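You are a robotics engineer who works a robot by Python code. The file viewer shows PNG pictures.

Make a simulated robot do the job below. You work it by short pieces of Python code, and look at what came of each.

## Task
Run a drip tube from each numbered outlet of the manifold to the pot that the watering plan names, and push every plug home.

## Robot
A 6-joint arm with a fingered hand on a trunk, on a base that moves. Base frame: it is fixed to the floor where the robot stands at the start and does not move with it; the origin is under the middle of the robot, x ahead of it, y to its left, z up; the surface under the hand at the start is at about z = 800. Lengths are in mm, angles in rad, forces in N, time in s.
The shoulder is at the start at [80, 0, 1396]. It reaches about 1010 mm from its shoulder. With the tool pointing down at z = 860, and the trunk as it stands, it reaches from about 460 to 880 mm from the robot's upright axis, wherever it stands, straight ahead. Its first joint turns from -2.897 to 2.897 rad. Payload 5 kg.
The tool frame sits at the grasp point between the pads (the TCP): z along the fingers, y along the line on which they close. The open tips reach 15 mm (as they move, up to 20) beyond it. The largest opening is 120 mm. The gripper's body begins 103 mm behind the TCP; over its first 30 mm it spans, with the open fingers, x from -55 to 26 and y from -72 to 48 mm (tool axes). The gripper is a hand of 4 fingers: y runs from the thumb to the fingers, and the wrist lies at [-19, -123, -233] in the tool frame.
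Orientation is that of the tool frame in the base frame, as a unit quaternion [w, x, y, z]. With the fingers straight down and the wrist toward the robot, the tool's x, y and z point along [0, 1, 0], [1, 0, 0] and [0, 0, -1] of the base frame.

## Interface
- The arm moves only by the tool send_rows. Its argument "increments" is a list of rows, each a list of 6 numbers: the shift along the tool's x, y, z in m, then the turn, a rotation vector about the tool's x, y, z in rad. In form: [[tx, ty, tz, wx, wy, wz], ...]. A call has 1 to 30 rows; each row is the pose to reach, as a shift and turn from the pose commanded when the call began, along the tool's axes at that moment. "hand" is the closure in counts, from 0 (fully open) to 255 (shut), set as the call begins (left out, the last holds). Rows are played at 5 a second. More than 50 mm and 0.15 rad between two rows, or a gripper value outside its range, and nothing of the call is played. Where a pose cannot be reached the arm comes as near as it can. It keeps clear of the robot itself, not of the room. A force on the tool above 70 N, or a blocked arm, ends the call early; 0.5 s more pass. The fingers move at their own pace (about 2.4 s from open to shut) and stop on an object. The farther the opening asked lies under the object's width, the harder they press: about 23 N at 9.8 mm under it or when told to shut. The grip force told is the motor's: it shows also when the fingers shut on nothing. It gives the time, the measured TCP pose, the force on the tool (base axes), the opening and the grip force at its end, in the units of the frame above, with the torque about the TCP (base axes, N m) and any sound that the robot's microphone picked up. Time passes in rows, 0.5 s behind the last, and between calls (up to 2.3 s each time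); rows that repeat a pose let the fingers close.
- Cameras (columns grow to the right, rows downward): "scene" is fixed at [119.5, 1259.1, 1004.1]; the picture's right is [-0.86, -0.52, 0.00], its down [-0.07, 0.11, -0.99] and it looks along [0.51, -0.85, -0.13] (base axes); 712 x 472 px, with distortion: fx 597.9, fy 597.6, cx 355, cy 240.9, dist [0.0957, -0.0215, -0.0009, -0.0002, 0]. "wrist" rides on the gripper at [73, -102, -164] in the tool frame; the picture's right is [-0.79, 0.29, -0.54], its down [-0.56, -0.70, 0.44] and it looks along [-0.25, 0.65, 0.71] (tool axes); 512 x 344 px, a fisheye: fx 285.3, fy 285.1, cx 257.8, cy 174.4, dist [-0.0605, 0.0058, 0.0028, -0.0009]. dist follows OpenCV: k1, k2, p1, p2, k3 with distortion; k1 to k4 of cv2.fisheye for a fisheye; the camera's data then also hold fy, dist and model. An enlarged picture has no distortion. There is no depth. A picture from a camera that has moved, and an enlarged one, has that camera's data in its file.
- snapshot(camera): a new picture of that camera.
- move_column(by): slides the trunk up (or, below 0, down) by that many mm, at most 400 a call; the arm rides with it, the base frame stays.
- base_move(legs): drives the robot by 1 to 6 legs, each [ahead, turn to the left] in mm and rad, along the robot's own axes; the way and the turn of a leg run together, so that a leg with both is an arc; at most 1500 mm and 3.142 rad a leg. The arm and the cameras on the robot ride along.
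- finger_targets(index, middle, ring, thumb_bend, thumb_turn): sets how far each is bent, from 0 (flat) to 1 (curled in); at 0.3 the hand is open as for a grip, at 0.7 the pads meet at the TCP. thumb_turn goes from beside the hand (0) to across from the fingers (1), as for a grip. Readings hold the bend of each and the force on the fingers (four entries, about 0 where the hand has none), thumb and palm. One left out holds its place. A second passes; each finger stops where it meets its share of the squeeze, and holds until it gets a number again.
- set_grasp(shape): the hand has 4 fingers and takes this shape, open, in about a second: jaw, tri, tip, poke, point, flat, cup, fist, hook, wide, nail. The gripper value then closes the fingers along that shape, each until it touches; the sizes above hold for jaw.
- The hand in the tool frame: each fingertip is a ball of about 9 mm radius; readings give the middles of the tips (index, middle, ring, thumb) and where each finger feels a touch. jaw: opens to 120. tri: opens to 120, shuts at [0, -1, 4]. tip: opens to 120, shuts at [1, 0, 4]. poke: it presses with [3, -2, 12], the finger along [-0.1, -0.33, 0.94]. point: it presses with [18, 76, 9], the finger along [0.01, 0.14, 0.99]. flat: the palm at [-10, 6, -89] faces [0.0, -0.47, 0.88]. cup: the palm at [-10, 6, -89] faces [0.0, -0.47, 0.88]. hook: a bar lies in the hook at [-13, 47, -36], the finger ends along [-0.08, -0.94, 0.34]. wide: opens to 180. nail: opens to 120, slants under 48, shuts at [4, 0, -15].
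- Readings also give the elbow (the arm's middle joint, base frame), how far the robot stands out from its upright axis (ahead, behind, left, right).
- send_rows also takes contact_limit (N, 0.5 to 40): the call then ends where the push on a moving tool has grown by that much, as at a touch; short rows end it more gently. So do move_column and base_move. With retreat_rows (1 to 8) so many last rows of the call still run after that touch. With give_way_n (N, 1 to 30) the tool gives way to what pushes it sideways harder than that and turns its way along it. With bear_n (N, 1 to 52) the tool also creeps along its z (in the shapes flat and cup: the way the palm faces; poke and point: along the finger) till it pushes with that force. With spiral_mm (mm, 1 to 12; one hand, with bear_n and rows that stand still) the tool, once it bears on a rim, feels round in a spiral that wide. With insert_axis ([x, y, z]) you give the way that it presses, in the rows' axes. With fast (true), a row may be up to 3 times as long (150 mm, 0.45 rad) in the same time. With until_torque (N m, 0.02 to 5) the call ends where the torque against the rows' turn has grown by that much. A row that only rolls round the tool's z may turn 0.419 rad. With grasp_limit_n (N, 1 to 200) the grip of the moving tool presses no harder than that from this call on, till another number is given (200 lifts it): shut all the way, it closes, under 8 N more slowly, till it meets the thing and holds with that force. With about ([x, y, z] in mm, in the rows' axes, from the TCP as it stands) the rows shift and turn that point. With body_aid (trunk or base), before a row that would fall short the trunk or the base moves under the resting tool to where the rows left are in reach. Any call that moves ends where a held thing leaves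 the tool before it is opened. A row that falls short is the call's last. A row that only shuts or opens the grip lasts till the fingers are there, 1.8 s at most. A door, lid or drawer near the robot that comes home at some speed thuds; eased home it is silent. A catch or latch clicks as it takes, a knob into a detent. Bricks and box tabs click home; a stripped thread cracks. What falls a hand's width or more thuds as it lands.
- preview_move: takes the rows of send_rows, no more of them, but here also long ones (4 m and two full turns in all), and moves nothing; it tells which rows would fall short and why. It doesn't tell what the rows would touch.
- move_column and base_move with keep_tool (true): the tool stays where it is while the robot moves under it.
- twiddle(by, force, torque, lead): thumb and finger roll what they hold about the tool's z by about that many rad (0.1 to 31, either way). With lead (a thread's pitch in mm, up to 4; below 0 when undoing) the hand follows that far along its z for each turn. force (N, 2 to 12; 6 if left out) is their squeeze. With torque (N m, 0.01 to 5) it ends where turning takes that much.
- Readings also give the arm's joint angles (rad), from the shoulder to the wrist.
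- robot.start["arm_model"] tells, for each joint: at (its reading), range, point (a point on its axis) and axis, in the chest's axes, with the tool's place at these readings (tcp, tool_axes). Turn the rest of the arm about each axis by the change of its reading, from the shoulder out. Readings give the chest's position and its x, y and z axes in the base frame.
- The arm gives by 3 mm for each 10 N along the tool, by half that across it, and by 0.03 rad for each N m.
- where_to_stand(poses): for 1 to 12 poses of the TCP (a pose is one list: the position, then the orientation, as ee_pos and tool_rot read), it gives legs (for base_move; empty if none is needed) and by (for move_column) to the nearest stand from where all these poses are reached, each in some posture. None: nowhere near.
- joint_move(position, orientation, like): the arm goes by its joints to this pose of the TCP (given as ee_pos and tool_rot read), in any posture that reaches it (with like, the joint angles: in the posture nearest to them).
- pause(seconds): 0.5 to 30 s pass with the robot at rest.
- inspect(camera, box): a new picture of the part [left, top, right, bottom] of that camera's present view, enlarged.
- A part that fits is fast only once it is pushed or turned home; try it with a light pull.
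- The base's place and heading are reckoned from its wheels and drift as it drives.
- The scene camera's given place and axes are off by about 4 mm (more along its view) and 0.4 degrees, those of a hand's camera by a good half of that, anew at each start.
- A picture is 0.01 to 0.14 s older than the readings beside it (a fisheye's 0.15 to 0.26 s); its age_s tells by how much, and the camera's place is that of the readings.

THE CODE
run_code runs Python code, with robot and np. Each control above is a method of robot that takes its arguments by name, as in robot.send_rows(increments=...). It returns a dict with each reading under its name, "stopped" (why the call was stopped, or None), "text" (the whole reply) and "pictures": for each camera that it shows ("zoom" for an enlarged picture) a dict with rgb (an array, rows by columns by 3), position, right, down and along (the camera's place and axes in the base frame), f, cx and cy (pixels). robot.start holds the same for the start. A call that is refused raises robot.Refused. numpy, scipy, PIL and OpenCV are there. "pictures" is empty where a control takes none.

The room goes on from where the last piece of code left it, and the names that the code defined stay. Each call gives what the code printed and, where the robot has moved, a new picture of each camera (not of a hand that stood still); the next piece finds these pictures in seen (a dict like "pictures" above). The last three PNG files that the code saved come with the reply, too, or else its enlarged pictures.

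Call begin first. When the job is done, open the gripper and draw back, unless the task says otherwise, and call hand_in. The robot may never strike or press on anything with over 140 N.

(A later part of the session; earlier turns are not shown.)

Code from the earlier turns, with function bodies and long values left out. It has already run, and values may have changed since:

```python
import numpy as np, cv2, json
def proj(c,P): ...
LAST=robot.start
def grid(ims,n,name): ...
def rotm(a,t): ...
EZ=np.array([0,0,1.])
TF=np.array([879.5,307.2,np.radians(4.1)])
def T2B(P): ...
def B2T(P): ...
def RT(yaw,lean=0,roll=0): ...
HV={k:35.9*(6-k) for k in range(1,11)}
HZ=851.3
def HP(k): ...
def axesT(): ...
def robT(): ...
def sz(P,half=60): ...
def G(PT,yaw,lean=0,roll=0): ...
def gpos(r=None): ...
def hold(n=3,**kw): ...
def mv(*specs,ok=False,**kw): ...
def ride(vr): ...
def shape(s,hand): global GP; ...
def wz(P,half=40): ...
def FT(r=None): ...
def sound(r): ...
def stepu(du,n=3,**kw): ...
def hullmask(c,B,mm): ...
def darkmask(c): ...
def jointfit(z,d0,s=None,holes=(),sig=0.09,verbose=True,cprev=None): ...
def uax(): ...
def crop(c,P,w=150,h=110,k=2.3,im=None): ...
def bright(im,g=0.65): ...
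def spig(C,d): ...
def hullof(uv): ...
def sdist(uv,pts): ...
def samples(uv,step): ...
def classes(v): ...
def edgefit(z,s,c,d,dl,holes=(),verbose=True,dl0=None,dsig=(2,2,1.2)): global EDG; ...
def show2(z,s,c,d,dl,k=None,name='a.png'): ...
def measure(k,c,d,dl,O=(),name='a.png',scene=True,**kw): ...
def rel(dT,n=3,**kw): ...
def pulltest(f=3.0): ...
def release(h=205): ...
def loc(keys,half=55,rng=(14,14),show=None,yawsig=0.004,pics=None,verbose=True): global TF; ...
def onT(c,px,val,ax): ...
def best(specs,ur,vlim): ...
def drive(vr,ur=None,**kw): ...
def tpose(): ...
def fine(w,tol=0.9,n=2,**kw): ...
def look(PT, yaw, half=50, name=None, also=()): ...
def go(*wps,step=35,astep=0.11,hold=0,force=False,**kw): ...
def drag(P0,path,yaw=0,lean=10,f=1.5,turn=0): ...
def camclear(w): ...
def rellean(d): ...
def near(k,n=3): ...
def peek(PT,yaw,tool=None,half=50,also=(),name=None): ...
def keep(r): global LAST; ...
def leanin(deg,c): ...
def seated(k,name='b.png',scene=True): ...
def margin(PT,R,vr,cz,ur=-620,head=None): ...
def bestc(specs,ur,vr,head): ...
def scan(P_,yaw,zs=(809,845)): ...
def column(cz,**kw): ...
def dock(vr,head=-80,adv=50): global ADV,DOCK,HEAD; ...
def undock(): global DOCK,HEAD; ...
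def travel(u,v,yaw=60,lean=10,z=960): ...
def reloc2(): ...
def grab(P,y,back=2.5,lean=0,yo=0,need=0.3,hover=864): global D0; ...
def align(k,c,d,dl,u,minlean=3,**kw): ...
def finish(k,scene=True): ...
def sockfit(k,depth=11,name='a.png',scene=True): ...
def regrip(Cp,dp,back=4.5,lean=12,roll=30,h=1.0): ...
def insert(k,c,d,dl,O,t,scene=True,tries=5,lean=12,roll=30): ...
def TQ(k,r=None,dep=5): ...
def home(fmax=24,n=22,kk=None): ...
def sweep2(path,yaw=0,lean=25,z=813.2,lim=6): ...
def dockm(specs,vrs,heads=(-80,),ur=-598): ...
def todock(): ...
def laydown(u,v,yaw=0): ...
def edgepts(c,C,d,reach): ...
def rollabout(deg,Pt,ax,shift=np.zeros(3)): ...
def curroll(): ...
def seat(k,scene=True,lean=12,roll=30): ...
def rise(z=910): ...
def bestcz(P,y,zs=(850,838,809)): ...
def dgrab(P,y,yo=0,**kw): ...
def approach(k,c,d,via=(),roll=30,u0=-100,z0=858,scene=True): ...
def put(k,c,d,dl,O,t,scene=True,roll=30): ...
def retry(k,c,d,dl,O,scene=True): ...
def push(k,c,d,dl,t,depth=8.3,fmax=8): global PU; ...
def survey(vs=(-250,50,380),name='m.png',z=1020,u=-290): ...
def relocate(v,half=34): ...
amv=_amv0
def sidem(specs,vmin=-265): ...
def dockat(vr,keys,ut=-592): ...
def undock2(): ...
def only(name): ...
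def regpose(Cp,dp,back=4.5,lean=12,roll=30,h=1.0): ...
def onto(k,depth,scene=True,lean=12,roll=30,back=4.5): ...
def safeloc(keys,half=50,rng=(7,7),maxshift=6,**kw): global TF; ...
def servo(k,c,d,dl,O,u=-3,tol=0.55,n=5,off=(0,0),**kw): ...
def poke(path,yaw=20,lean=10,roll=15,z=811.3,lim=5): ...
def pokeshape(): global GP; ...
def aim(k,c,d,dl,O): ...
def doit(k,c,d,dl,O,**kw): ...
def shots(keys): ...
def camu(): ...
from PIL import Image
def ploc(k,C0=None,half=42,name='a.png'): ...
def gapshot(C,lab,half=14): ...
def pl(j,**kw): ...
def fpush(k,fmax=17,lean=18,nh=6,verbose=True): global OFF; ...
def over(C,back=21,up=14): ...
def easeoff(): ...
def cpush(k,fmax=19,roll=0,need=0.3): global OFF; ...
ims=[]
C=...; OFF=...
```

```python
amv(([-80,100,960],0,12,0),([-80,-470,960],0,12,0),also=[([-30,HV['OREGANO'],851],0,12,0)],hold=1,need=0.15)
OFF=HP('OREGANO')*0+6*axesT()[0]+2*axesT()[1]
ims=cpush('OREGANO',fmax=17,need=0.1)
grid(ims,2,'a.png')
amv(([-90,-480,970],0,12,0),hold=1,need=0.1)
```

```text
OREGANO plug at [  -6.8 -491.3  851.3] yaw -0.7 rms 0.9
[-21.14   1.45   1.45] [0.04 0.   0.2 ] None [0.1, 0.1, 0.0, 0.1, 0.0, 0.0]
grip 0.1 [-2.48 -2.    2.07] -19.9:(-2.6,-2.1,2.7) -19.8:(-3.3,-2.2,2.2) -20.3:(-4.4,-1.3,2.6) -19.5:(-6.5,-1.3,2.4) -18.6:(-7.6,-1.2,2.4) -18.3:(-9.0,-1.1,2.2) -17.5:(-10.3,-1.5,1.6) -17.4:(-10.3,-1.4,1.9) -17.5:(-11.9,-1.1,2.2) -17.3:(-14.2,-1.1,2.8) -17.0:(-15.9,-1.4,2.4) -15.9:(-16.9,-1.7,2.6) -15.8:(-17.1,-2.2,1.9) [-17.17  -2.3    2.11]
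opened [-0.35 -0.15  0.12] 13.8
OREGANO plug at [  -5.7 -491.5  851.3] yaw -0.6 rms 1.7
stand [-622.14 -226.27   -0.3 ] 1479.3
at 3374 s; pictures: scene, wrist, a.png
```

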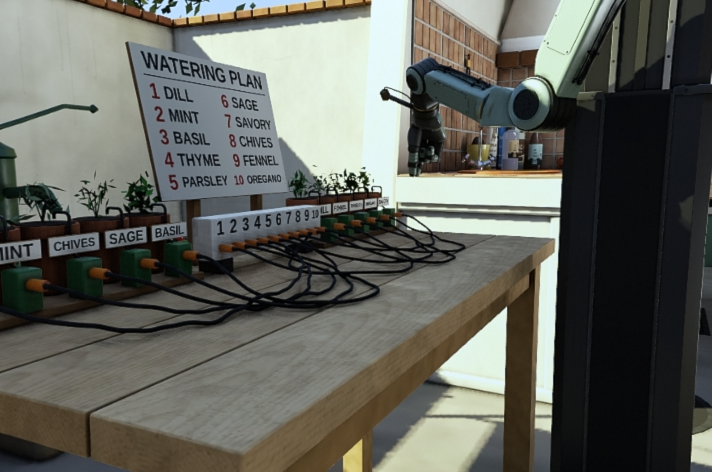

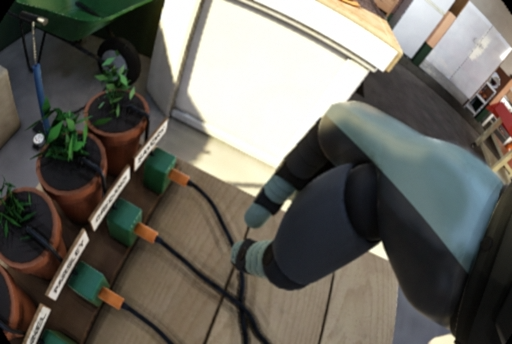

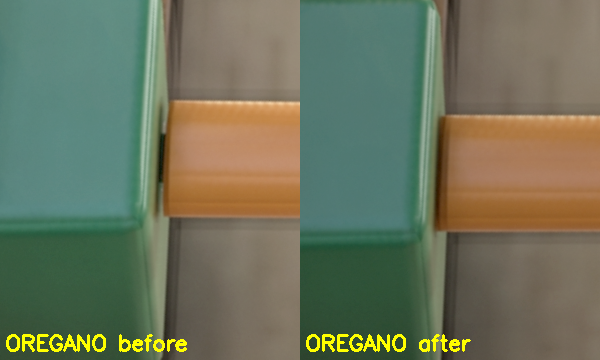

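```python
_rl=relocate
relocate=lambda *a,**k: None
try:
    amv(([-200,-380,1000],20,5,0),hold=1,need=0.1)
    cs=survey()
finally:
    relocate=_rl
print(gpos(),robT())
```

```text
stand [-620.85   -5.58   -0.58] 1559.4
[-289.52  377.62 1020.7 ] [-615.94  295.93   -0.35]
at 3386 s; pictures: scene, wrist, m.png
```

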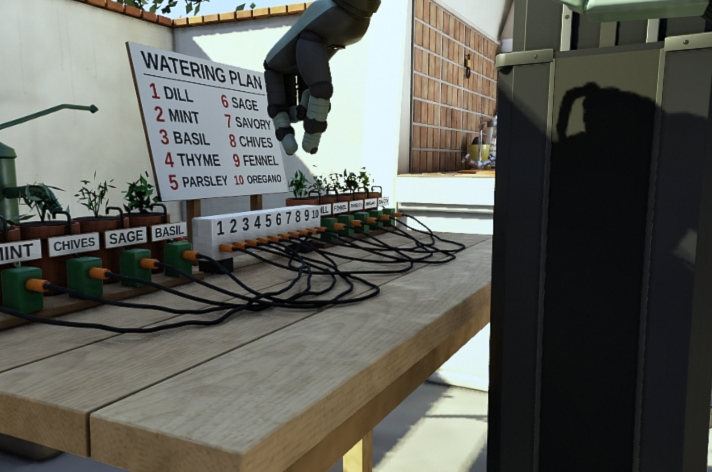

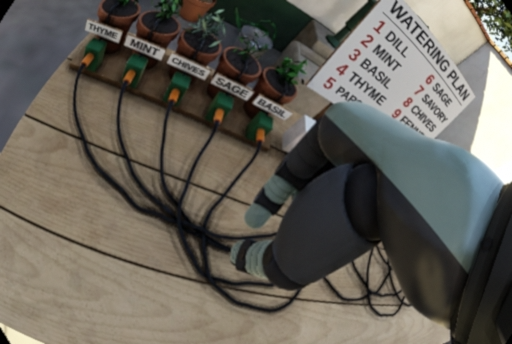

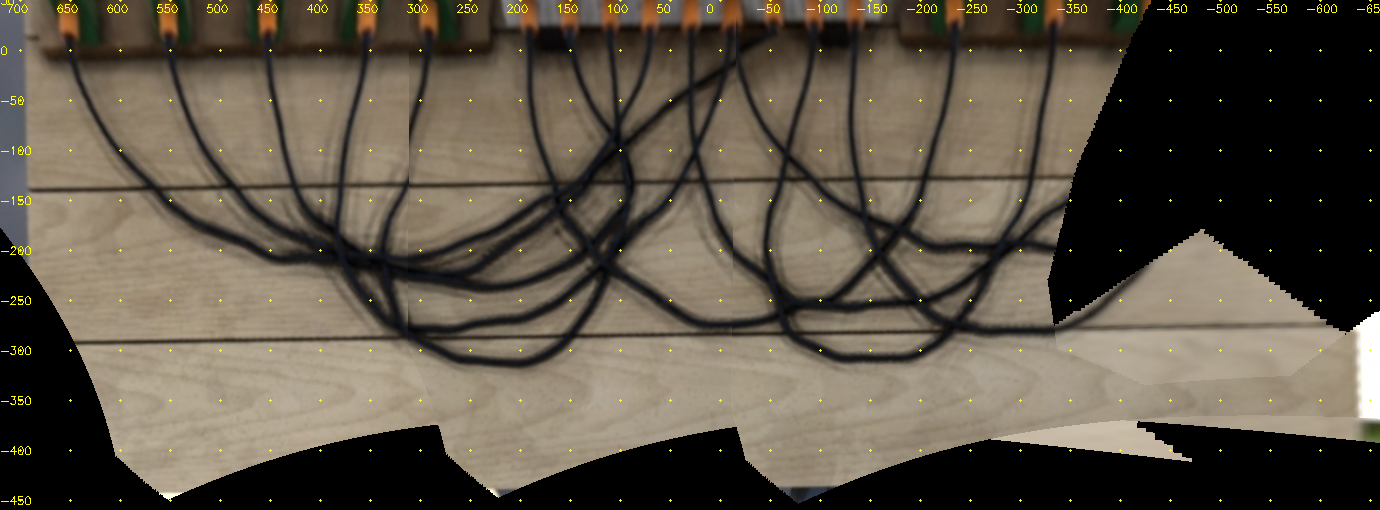

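```python
ride(-60)
amv(([-200,-60,960],60,0,0),hold=3,need=0.1)
eu,ev=axesT()
z=wz(HP(8)-45*eu+25*ev-[0,0,20],80);s=sz(HP(8)-45*eu+25*ev-[0,0,20],75)
grid([bright(z['rgb']),bright(s['rgb'])],2,'a.png')
```

```text
at 3390 s; pictures: scene, wrist, a.png
```

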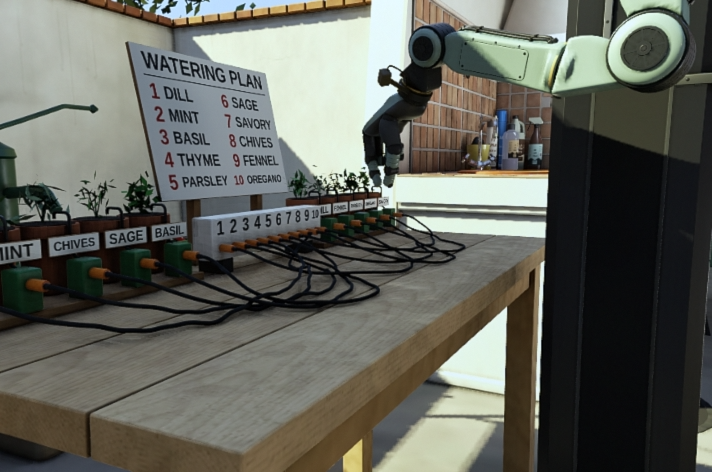

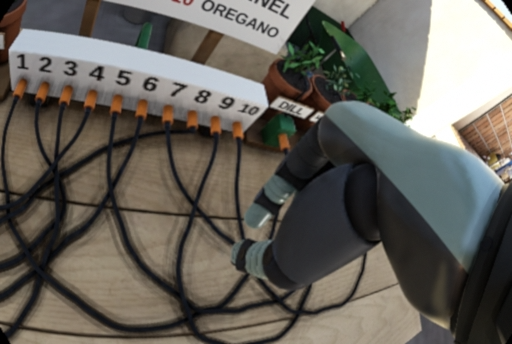

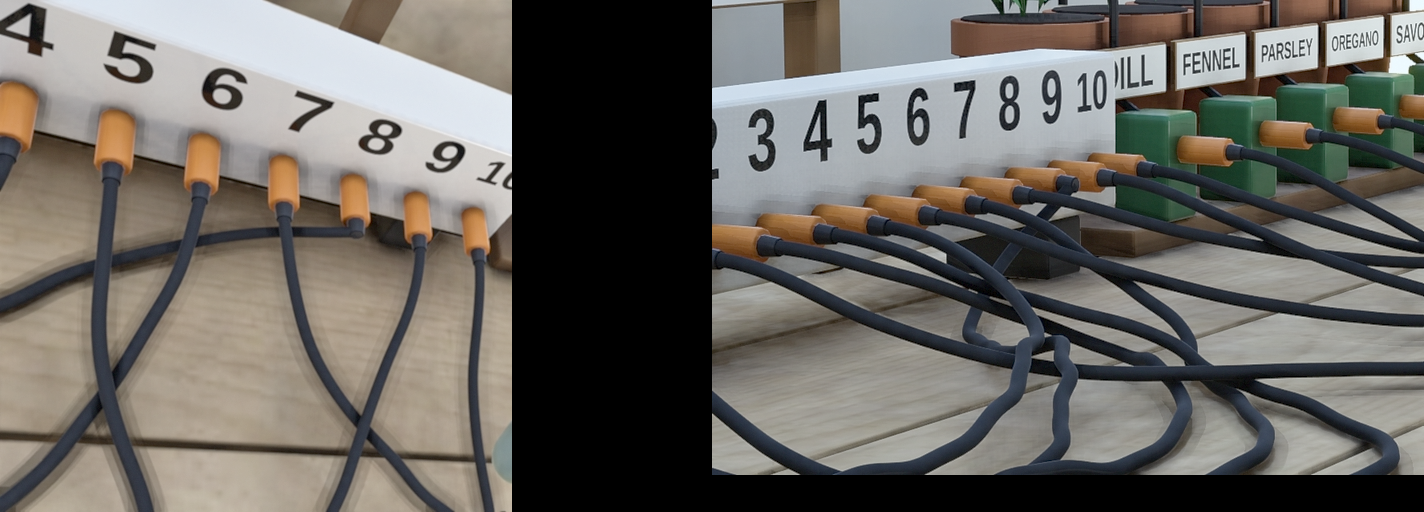

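```python
print(z['rgb'].shape,s['rgb'].shape)
def ray(c,px):
    d=np.array(c['along'])+np.array(c['right'])*(px[0]-c['cx'])/c['f']+np.array(c['down'])*(px[1]-c['cy'])/c['f'];return d/np.linalg.norm(d)
def atz(c,px,zz):
    d=ray(c,px);p=np.array(c['position']);return p+d*(zz-p[2])/d[2]
for nm,px in [('c7',(286,222)),('c8',(356,232)),('c6',(200,204))]: print(nm,B2T(atz(z,px,HZ)))
S=np.array([(1068,185),(1045,212),(1010,255),(985,290),(970,325),(985,343),(1030,350)],float)-[712,0]
t=np.linspace(0,len(S)-1,300);S=np.c_[np.interp(t,range(len(S)),S[:,0]),np.interp(t,range(len(S)),S[:,1])]
S=S+(proj(s,atz(z,(356,232),HZ))[0]-S[0])
for px in [(330,232),(290,231),(240,234),(190,243),(130,258),(60,280),(5,303)]:
    zz=np.arange(800,856,0.5);P=np.array([atz(z,px,a) for a in zz]);q=proj(s,P)
    d=np.linalg.norm(q[:,None]-S[None],axis=2).min(1);i=d.argmin();print(px,B2T(P[i]),d[i].round(1))
```

```text
(512, 512, 3) (475, 712, 3)
c7 [-32.82 -32.61 851.3 ]
c8 [-28.81 -67.41 851.3 ]
c6 [-34.06   5.28 851.3 ]
(330, 232) [-26.91 -56.71 844.  ] 0.2
(290, 231) [-20.53 -41.36 829.  ] 0.5
(240, 234) [-17.77 -20.78 813.5 ] 0.1
(190, 243) [-29.49   2.1  813.5 ] 0.2
(130, 258) [-52.53  27.62 826.  ] 0.1
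(60, 280) [-57.62  51.68 806.  ] 0.3
(5, 303) [-72.94  69.22 806.  ] 0.3
at 3390 s; pictures: none, as the robot has not moved
```

```python
amv(([-180,40,990],0,8,15),hold=1,need=0.1)
keep(robot.set_grasp(shape='point'));hold(3);print(LAST['fingertips'])
GP=np.array(LAST['fingertips'][0])
R=rotm(EZ,-TF[2])@RT(0,8,15);print('finger',R@[0.01,0.14,0.99],[ (R@(np.array(t)-GP)).round(0) for t in LAST['fingertips']],(R@(np.array([73,-102,-164])-GP)).round(0))
amv(([-60,58,950],0,8,15),([-55,58,885],0,8,15),also=[([-45,58,810],0,8,15),([-135,58,810],0,8,15)],hold=3,need=0.25)
print(gpos(),robT(),camu())
P=T2B([-50,55,835]);grid([bright(wz(P,80)['rgb']),bright(sz(P+[0,0,20],80)['rgb'])],2,'a.png')
```

```text
[[18.2, 75.2, 0.3], [-11.9, -8.7, -68.3], [-32.8, -12.9, -73.9], [22.7, 36.2, -32.1]]
finger [ 0.15  0.12 -0.98] [array([0., 0., 0.]), array([-39.,  65.,  83.]), array([-61.,  68.,  87.]), array([-0., 29., 42.])] [ 31. 127. 210.]
[-54.58  58.4  886.81] [-622.21  -62.97   -0.52] [ -22.72  183.98 1097.78]
at 3397 s; pictures: scene, wrist, a.png
```

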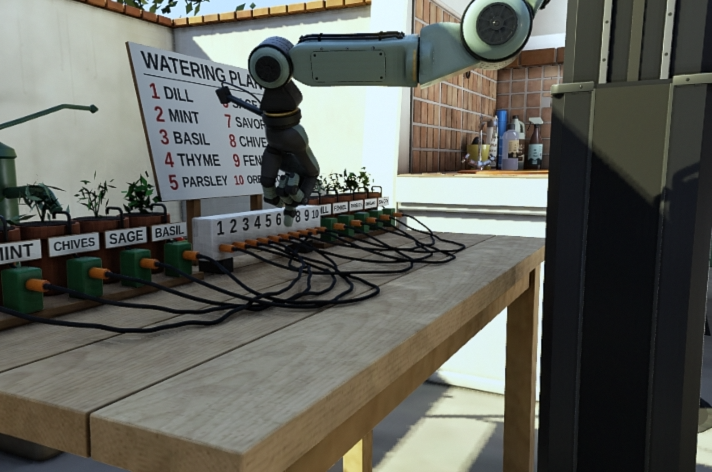

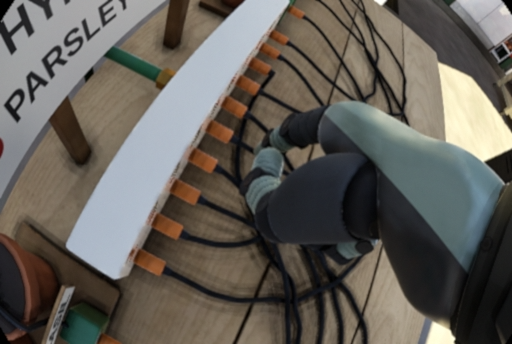

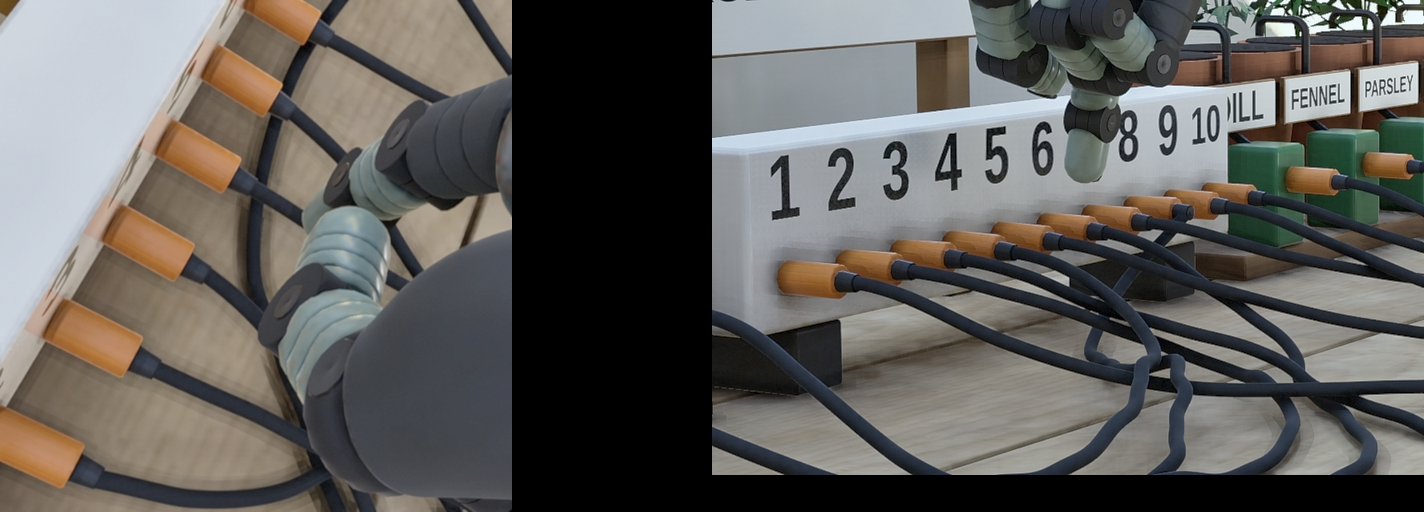

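```python
mv(([-110,58,950],0,8,15),hold=1)
keep(robot.finger_targets(thumb_bend=0.0));hold(5)
R=rotm(EZ,-TF[2])@RT(0,8,15);print(LAST['fingertips'],[ (R@(np.array(t)-GP)).round(0) for t in LAST['fingertips']])
P=T2B([-110,110,990]);grid([bright(sz(P,130)['rgb'])],1,'a.png')
```

```text
[[18.2, 75.2, 0.3], [-11.9, -8.7, -68.3], [-32.8, -12.9, -73.9], [17.9, -86.7, -4.4]] [array([0., 0., 0.]), array([-39.,  65.,  83.]), array([-61.,  68.,  87.]), array([ -1., 155.,  46.])]
at 3401 s; pictures: scene, wrist, a.png
```

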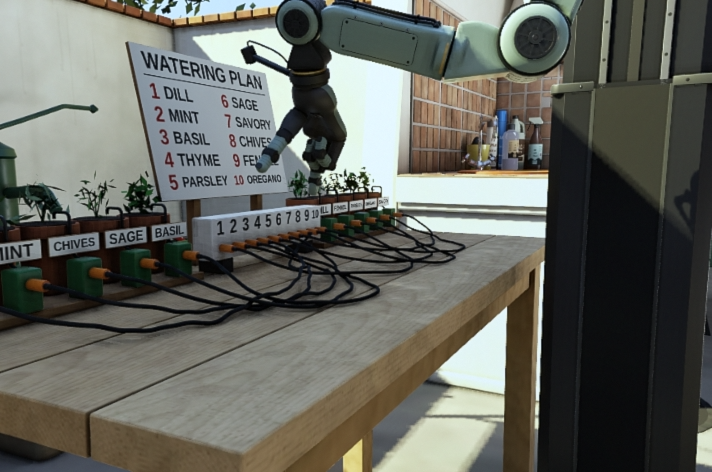

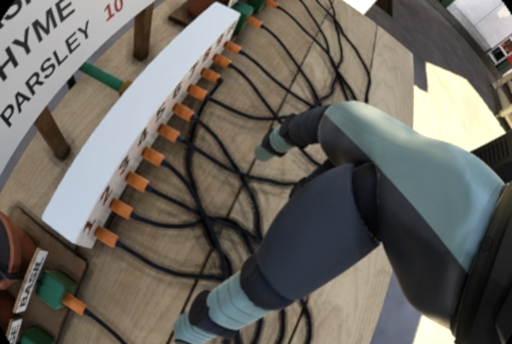

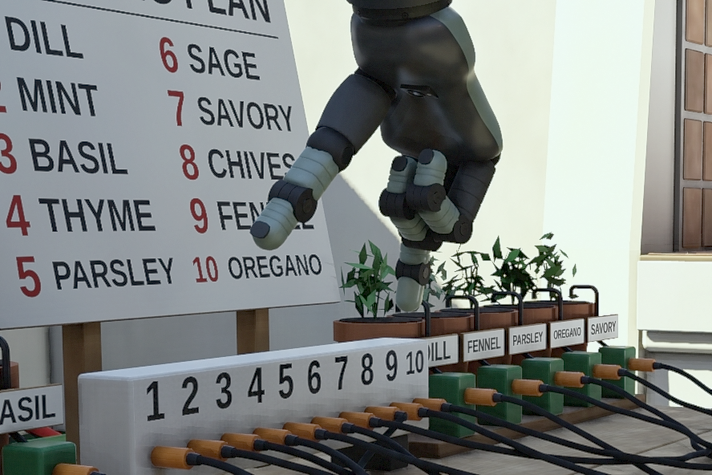

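```python
amv(([-75,60,900],0,8,12),also=[([-45,60,810],0,8,12),([-135,60,810],0,8,12)],hold=3,need=0.25)
OFF=2*axesT()[0]+4*axesT()[1]
C5=pl(5,name=None);C4=pl(4,name=None)
def rect(z,zz,u0=10,u1=-190,v0=160,v1=-110,s=3):
    eu,ev=axesT();U,V=np.meshgrid(np.arange(u0,u1,-1/s),np.arange(v0,v1,-1/s),indexing='ij')
    q=proj(z,T2B([0,0,zz])+U.reshape(-1,1)*eu+V.reshape(-1,1)*ev).astype(np.float32)
    im=bright(cv2.remap(z['rgb'],q[:,0].reshape(U.shape),q[:,1].reshape(U.shape),cv2.INTER_CUBIC)).copy()
    for u in range(0,u1,-20):
        cv2.putText(im,str(u),(0,int((u0-u)*s)+4),0,0.4,(255,255,0),1)
        for v in range(v0,v1,-20): cv2.circle(im,(int((v0-v)*s),int((u0-u)*s)),1,(255,255,0),-1)
    for v in range(v0,v1,-20): cv2.putText(im,str(v),(int((v0-v)*s)-10,12),0,0.4,(255,0,0),1)
    return im
z=wz(T2B([-70,30,815]),125)
grid([rect(z,803),rect(z,848)],2,'a.png')
```

```text
5 plug at [-12.1  42.9 851.3] yaw 1.3 rms 1.6
4 plug at [-12.5  79.1 851.3] yaw 0.7 rms 1.9
at 3403 s; pictures: scene, wrist, a.png
```

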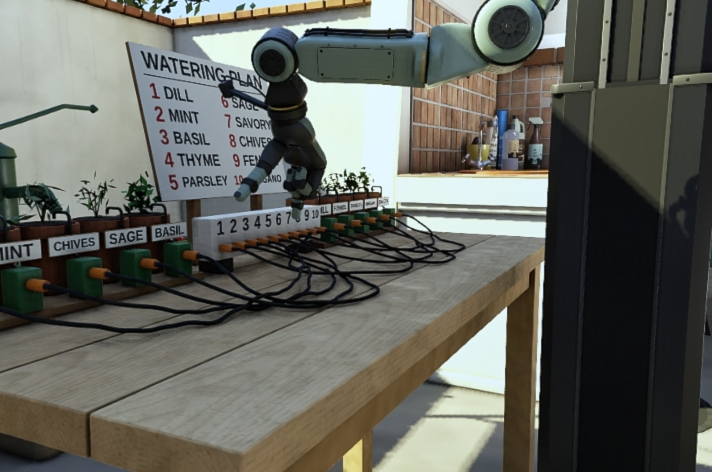

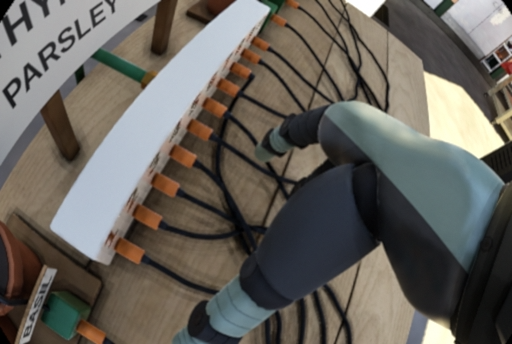

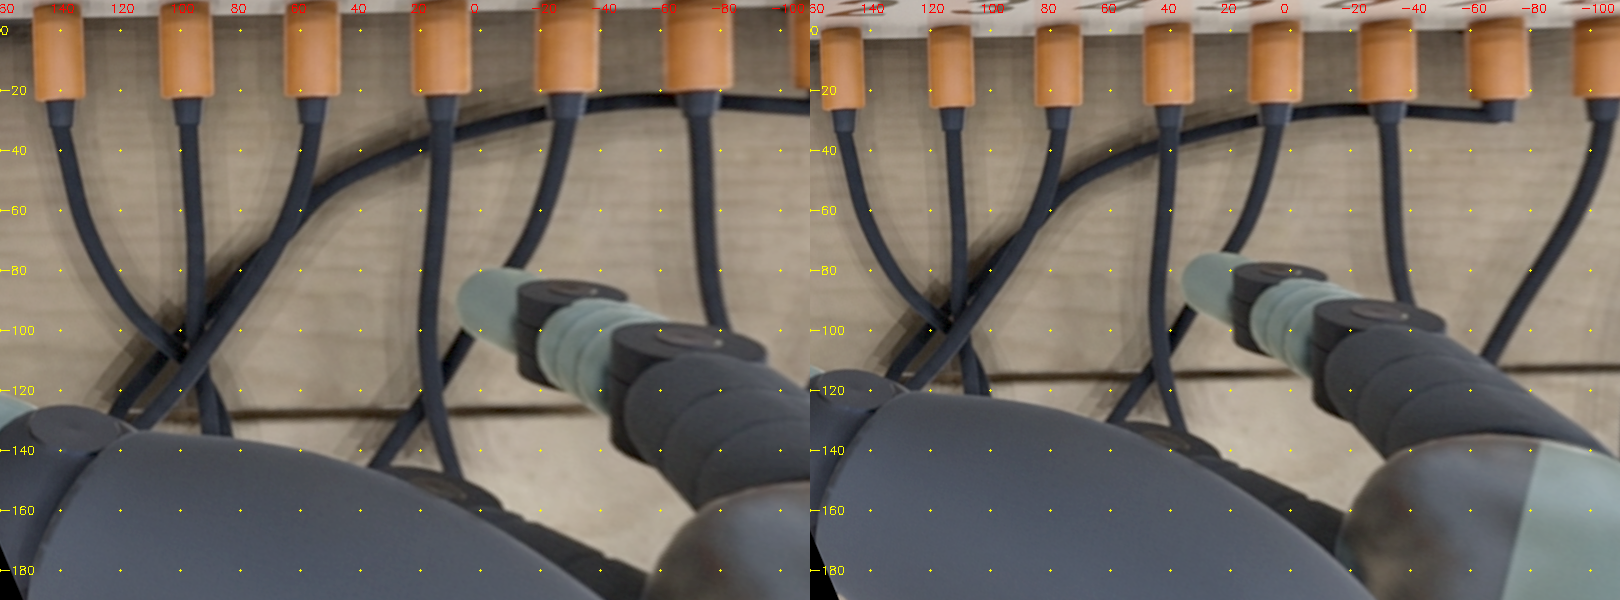

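```python
w=G([-43,65,872],0,8,12);r=go(w,step=10,hold=2,contact_limit=3,force=True);fine(w,0.8);print(gpos(),FT(),r['stopped'],camu())
r=rel([0,0,-55],2,step=4,contact_limit=2);print(gpos(),FT(),r['stopped'],r['finger forces'])
P=T2B([-45,40,830]);grid([bright(wz(P,80)['rgb']),bright(sz(P+[0,0,10],80)['rgb'])],2,'a.png')
```

```text
[-42.4  65.8 871.1] [-0.11 -0.09  0.02] None [ -12.45  203.04 1074.97]
[-43.21  67.05 817.5 ] [-0.16  0.11 -0.4 ] None [0.0, 0.0, 0.0, 0.1, 0.0, 0.0]
at 3410 s; pictures: scene, wrist, a.png
```

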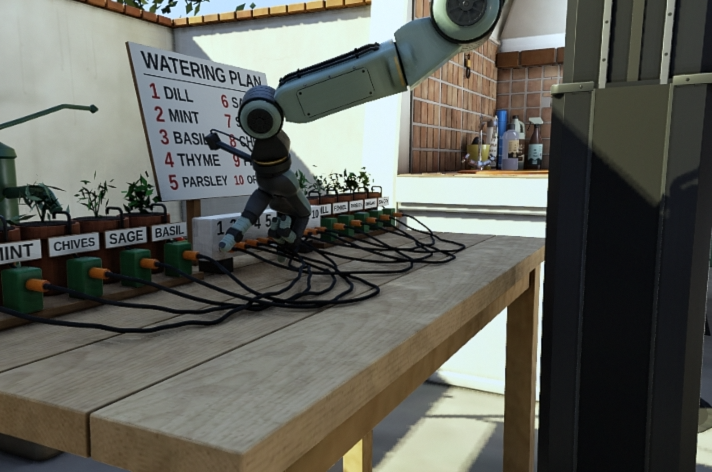

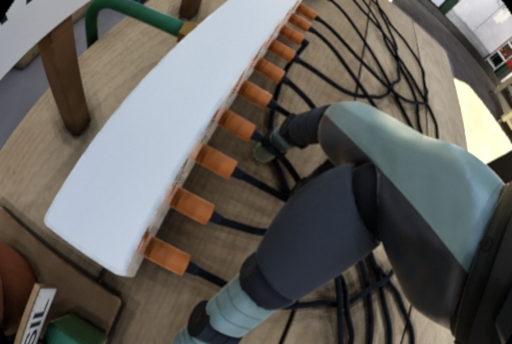

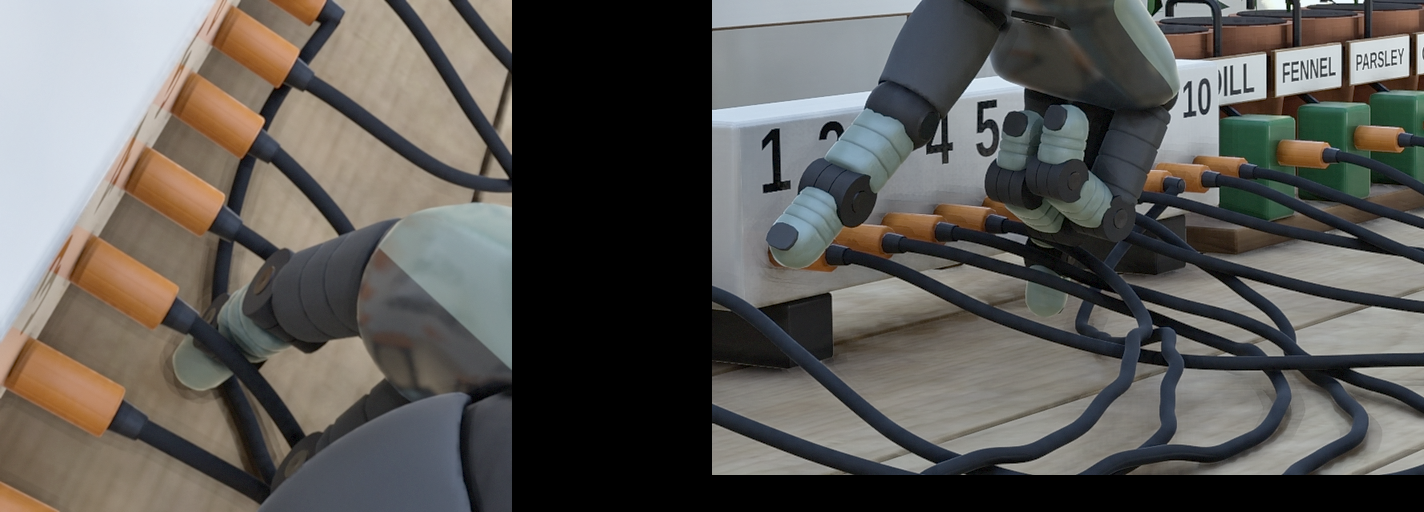

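```python
for i in range(12):
    rel([0,0,-1.2],2);f=FT()
    if f[2]>1.2: break
print(gpos(),f,LAST['finger forces'],{k:LAST[k] for k in LAST if 'touch' in k})
rel([0,0,1.3],2);print(gpos(),FT())
for i in range(4):
    r=rel([-12,-1,0],2,step=4,contact_limit=3);print(gpos(),FT(),r['stopped'])
    if r['stopped'] or np.linalg.norm(FT())>3.5: break
P=T2B([-60,10,830]);grid([bright(wz(P,95)['rgb']),bright(sz(P+[0,0,0],80)['rgb'])],2,'a.png')
```

```text
[-42.58  65.05 808.45] [-0.98  0.41  2.06] [1.9, 0.0, 0.0, 0.0, 0.1, 0.0] {'touch': [[13.4, 82.3, 6.9], None, None, None]}
[-42.95  65.59 808.85] [-0.2   0.21 -0.02]
[-54.21  64.49 811.26] [ 0.25 -0.15  0.  ] None
[-68.33  63.26 808.73] [-0.09 -0.27 -0.04] None
[-78.02  62.16 808.53] [-0.47 -0.32 -0.04] None
[-91.21  62.58 808.03] [-0.04  0.25  0.54] None
at 3421 s; pictures: scene, wrist, a.png
```

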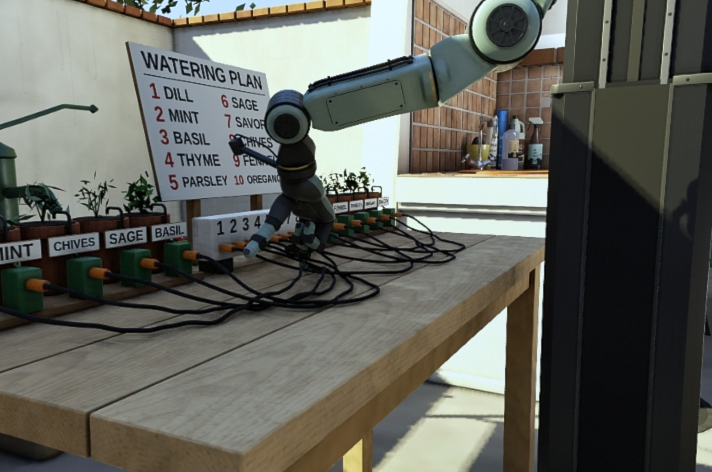

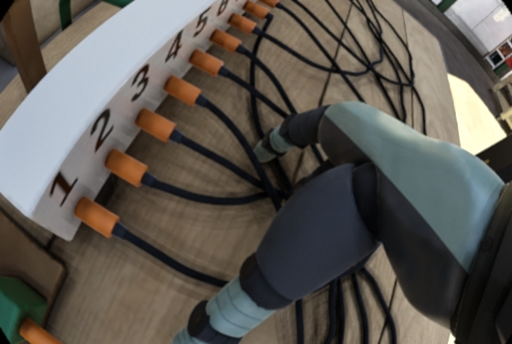

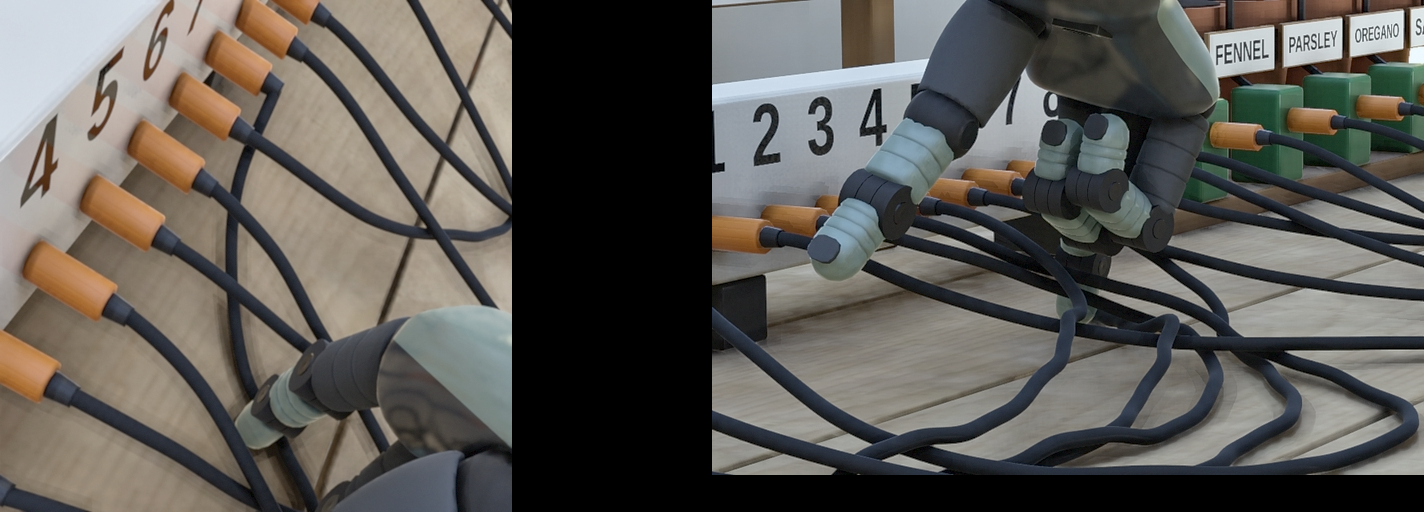

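```python
for i in range(4):
    r=rel([-10,-1.5,0.1],2,step=4,contact_limit=3);print(gpos(),FT(),r['stopped'],sound(r))
    if r['stopped'] or np.linalg.norm(FT())>3: break
P=T2B([-60,-10,830]);grid([bright(wz(P,95)['rgb']),bright(sz(T2B([-40,-50,835]),50)['rgb'])],2,'a.png')
```

```text
[-100.76   61.08  808.93] [0.08 0.16 0.41] None []
[-111.31   59.71  809.33] [ 0.53 -0.12  0.11] None []
[-121.94   57.13  809.73] [0.14 0.1  0.8 ] None []
[-130.14   55.79  808.83] [ 0.76 -0.34  0.62] None []
at 3426 s; pictures: scene, wrist, a.png
```

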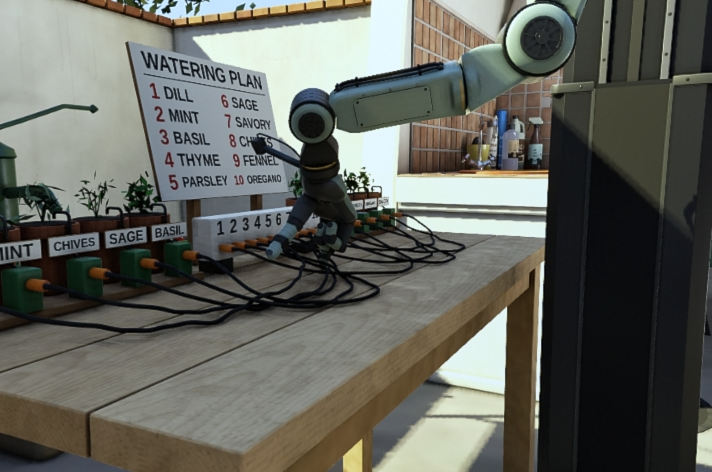

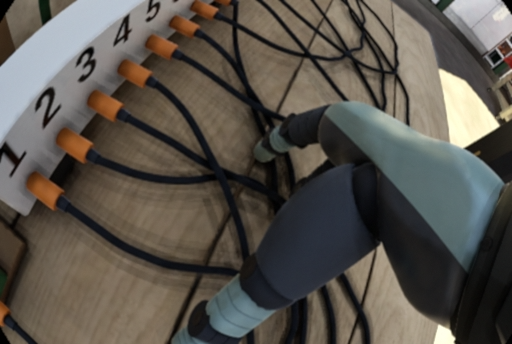

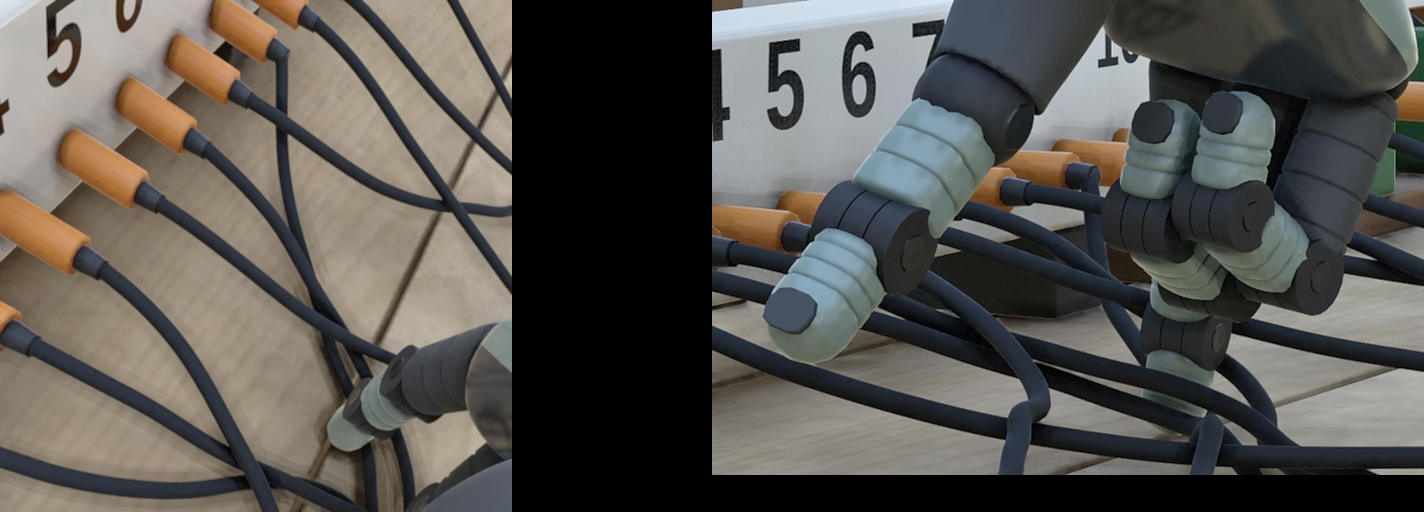

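```python
for i in range(4):
    r=rel([-9,-2,0.1],2,step=4,contact_limit=3);print(gpos(),FT(),r['stopped'],sound(r))
    if r['stopped'] or np.linalg.norm(FT())>2.5: break
P=T2B([-60,-10,830]);a=bright(wz(P,95)['rgb'])
rel([5,3,3],1,step=4);r=rel([0,0,70],2,step=6,contact_limit=3);print(gpos(),FT(),r['stopped'])
grid([a,bright(wz(P,95)['rgb']),bright(sz(T2B([-40,-50,835]),50)['rgb'])],3,'a.png')
```

```text
[-139.4    54.18  809.73] [ 1.39 -0.29  0.07] None []
[-147.51   51.97  809.34] [ 1.54 -0.37  0.08] None []
[-156.48   51.05  811.02] [ 2.65 -1.13  0.83] None []
[-152.4    53.58  821.02] [-0.3   0.05  0.8 ] stopped in row 3: the held thing left the tool; the commanded pose is now the measured one
at 3431 s; pictures: scene, wrist
```

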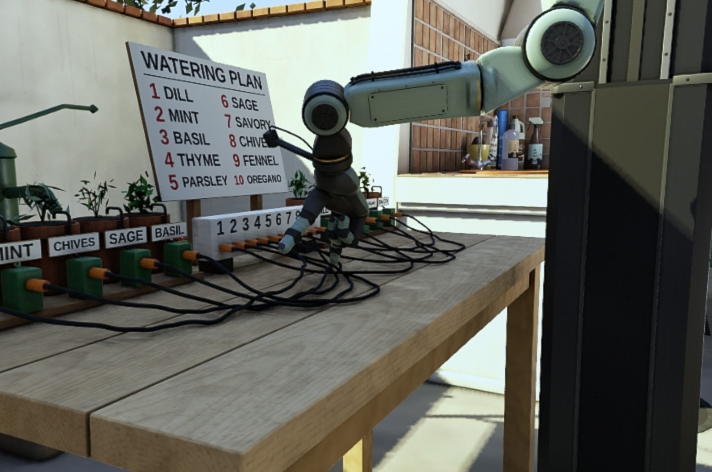

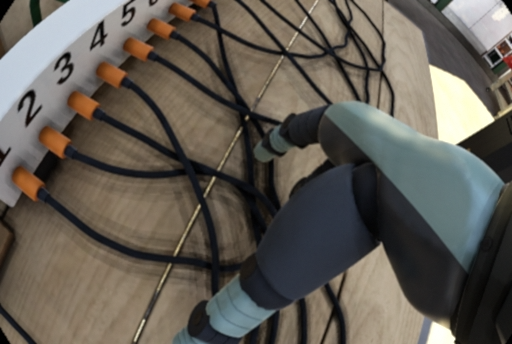

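```python
r=rel([0,0,75],2,step=8,contact_limit=3);print(gpos(),FT(),r['stopped'])
amv(([-150,0,960],0,8,12),([-100,-110,940],0,8,12),hold=3,need=0.1)
P=T2B([-60,-30,830])
grid([bright(wz(P,95)['rgb']),bright(sz(T2B([-40,-40,835]),60)['rgb'])],2,'b.png')
```

```text
[-154.33   54.18  895.42] [ 0.01  0.46 -0.24] None
at 3437 s; pictures: scene, wrist, b.png
```

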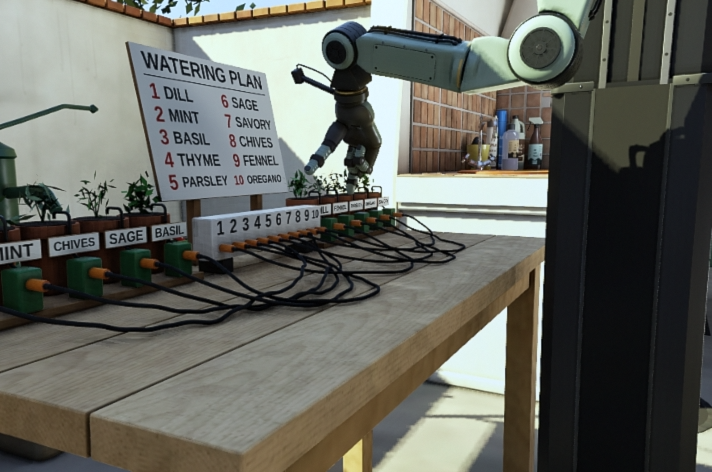

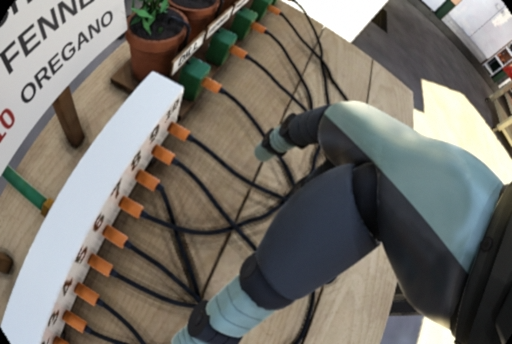

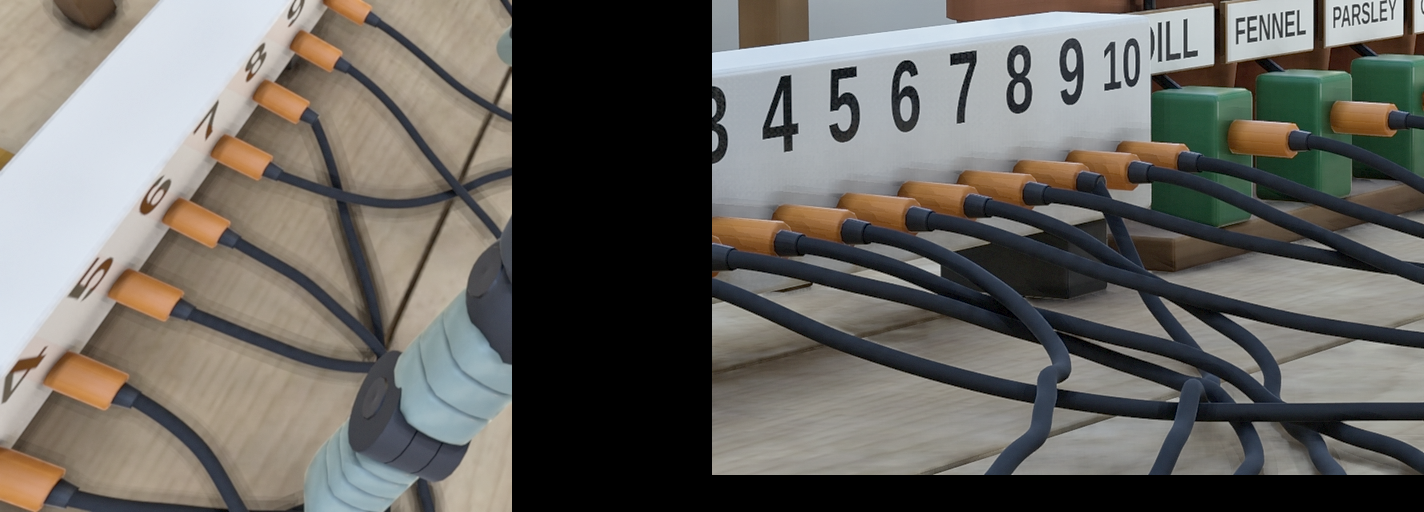

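```python
amv(([-130,-100,990],0,12,0),hold=1,need=0.1)
shape('tip',215)
ims=[];OFF=2*axesT()[0]+4*axesT()[1]
for v,keys in [(-110,[9,8,7]),(0,[6,5,4]),(100,[3,2]),(170,[1]),(260,['BASIL']),(345,['SAGE']),(435,['CHIVES']),(520,['MINT']),(610,['THYME'])]:
    o=B2T(HP(keys[0])+OFF)
    amv(([o[0]-50,v,925],0,12,0),hold=3,need=0.15)
    for j in keys:
        C=pl(j,name=None);OFF=C-HP(j)+13*axesT()[0];ims.append(cv2.resize(gapshot(C,j),(220,264),interpolation=cv2.INTER_AREA))
grid(ims,7,'a.png')
```

```text
9 plug at [ -10.8 -101.7  851.3] yaw -0.2 rms 1.1
8 plug at [-11.6 -65.7 851.3] yaw 0.2 rms 1.3
7 plug at [-11.8 -30.3 851.3] yaw 1.3 rms 1.4
6 plug at [-11.6   6.8 851.3] yaw -0.6 rms 1.2
5 plug at [-12.2  42.2 851.3] yaw 1.2 rms 1.3
4 plug at [-13.   78.5 851.3] yaw 0.5 rms 1.3
3 plug at [-13.1 113.4 851.3] yaw 1.3 rms 1.2
2 plug at [-13.8 149.1 851.3] yaw 2.0 rms 1.0
1 plug at [-14.8 185.8 851.3] yaw 1.9 rms 1.3
stand [-622.22  -63.07   -0.52] 1482.0
BASIL plug at [-16.3 273.9 851.3] yaw 0.2 rms 1.3
stand [-619.9    19.07   -0.58] 1481.7
SAGE plug at [-17.9 364.4 851.3] yaw 0.2 rms 1.8
stand [-618.35  113.68   -0.75] 1482.0
CHIVES plug at [-19.7 452.  851.3] yaw 0.9 rms 1.3
stand [-615.21  194.58   -0.47] 1481.0
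MINT plug at [-19.8 542.2 851.3] yaw 1.2 rms 1.4
stand [-616.81  280.18   -0.58] 1481.6
THYME plug at [-21.9 630.2 851.3] yaw 1.3 rms 1.5
at 3466 s; pictures: scene, wrist, a.png
```

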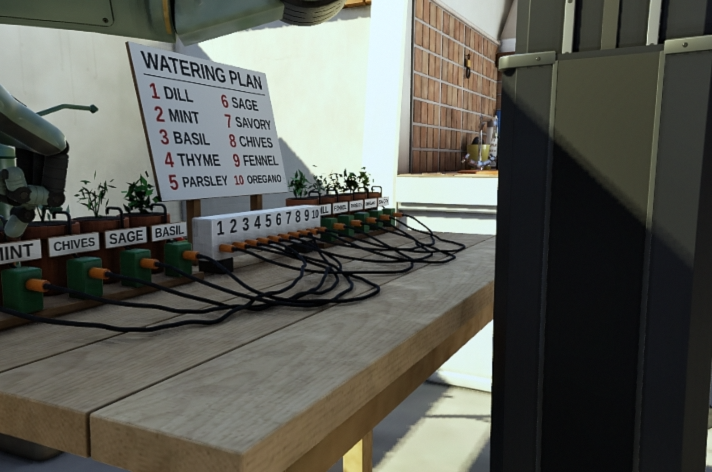

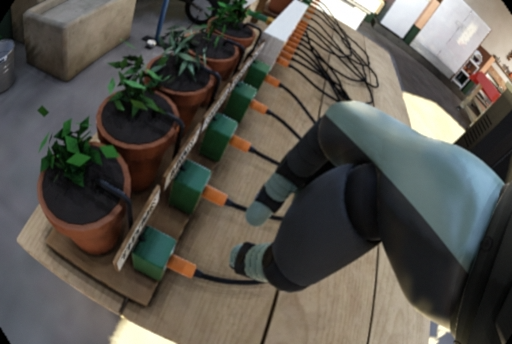

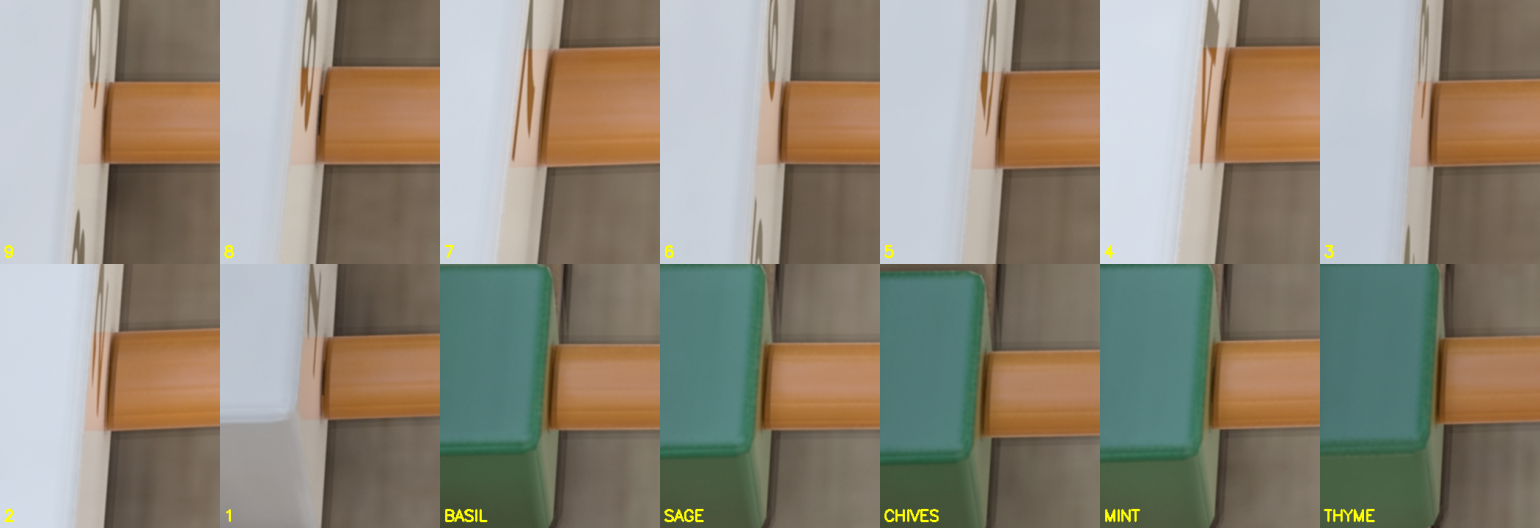

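```python
amv(([-130,560,990],0,8,0),([-280,400,1030],60,0,0),hold=1,need=0.1)
ride(0)
keep(robot.set_grasp(shape='jaw'));hold(10,hand=0,grasp_limit_n=200)
r=keep(robot.pause(seconds=3));print(gpos(),r['opening'],FT(),sound(r))
r=robot.snapshot(camera='scene');Image.fromarray(r['pictures']['scene']['rgb']).resize((1424,944),Image.LANCZOS).save('b.png')
```

```text
stand [-616.82  280.08   -0.58] 1559.1
[-283.41  121.06 1029.8 ] 114.4 [-0.01  0.04  0.12] []
at 3480 s; pictures: scene, wrist, b.png
```

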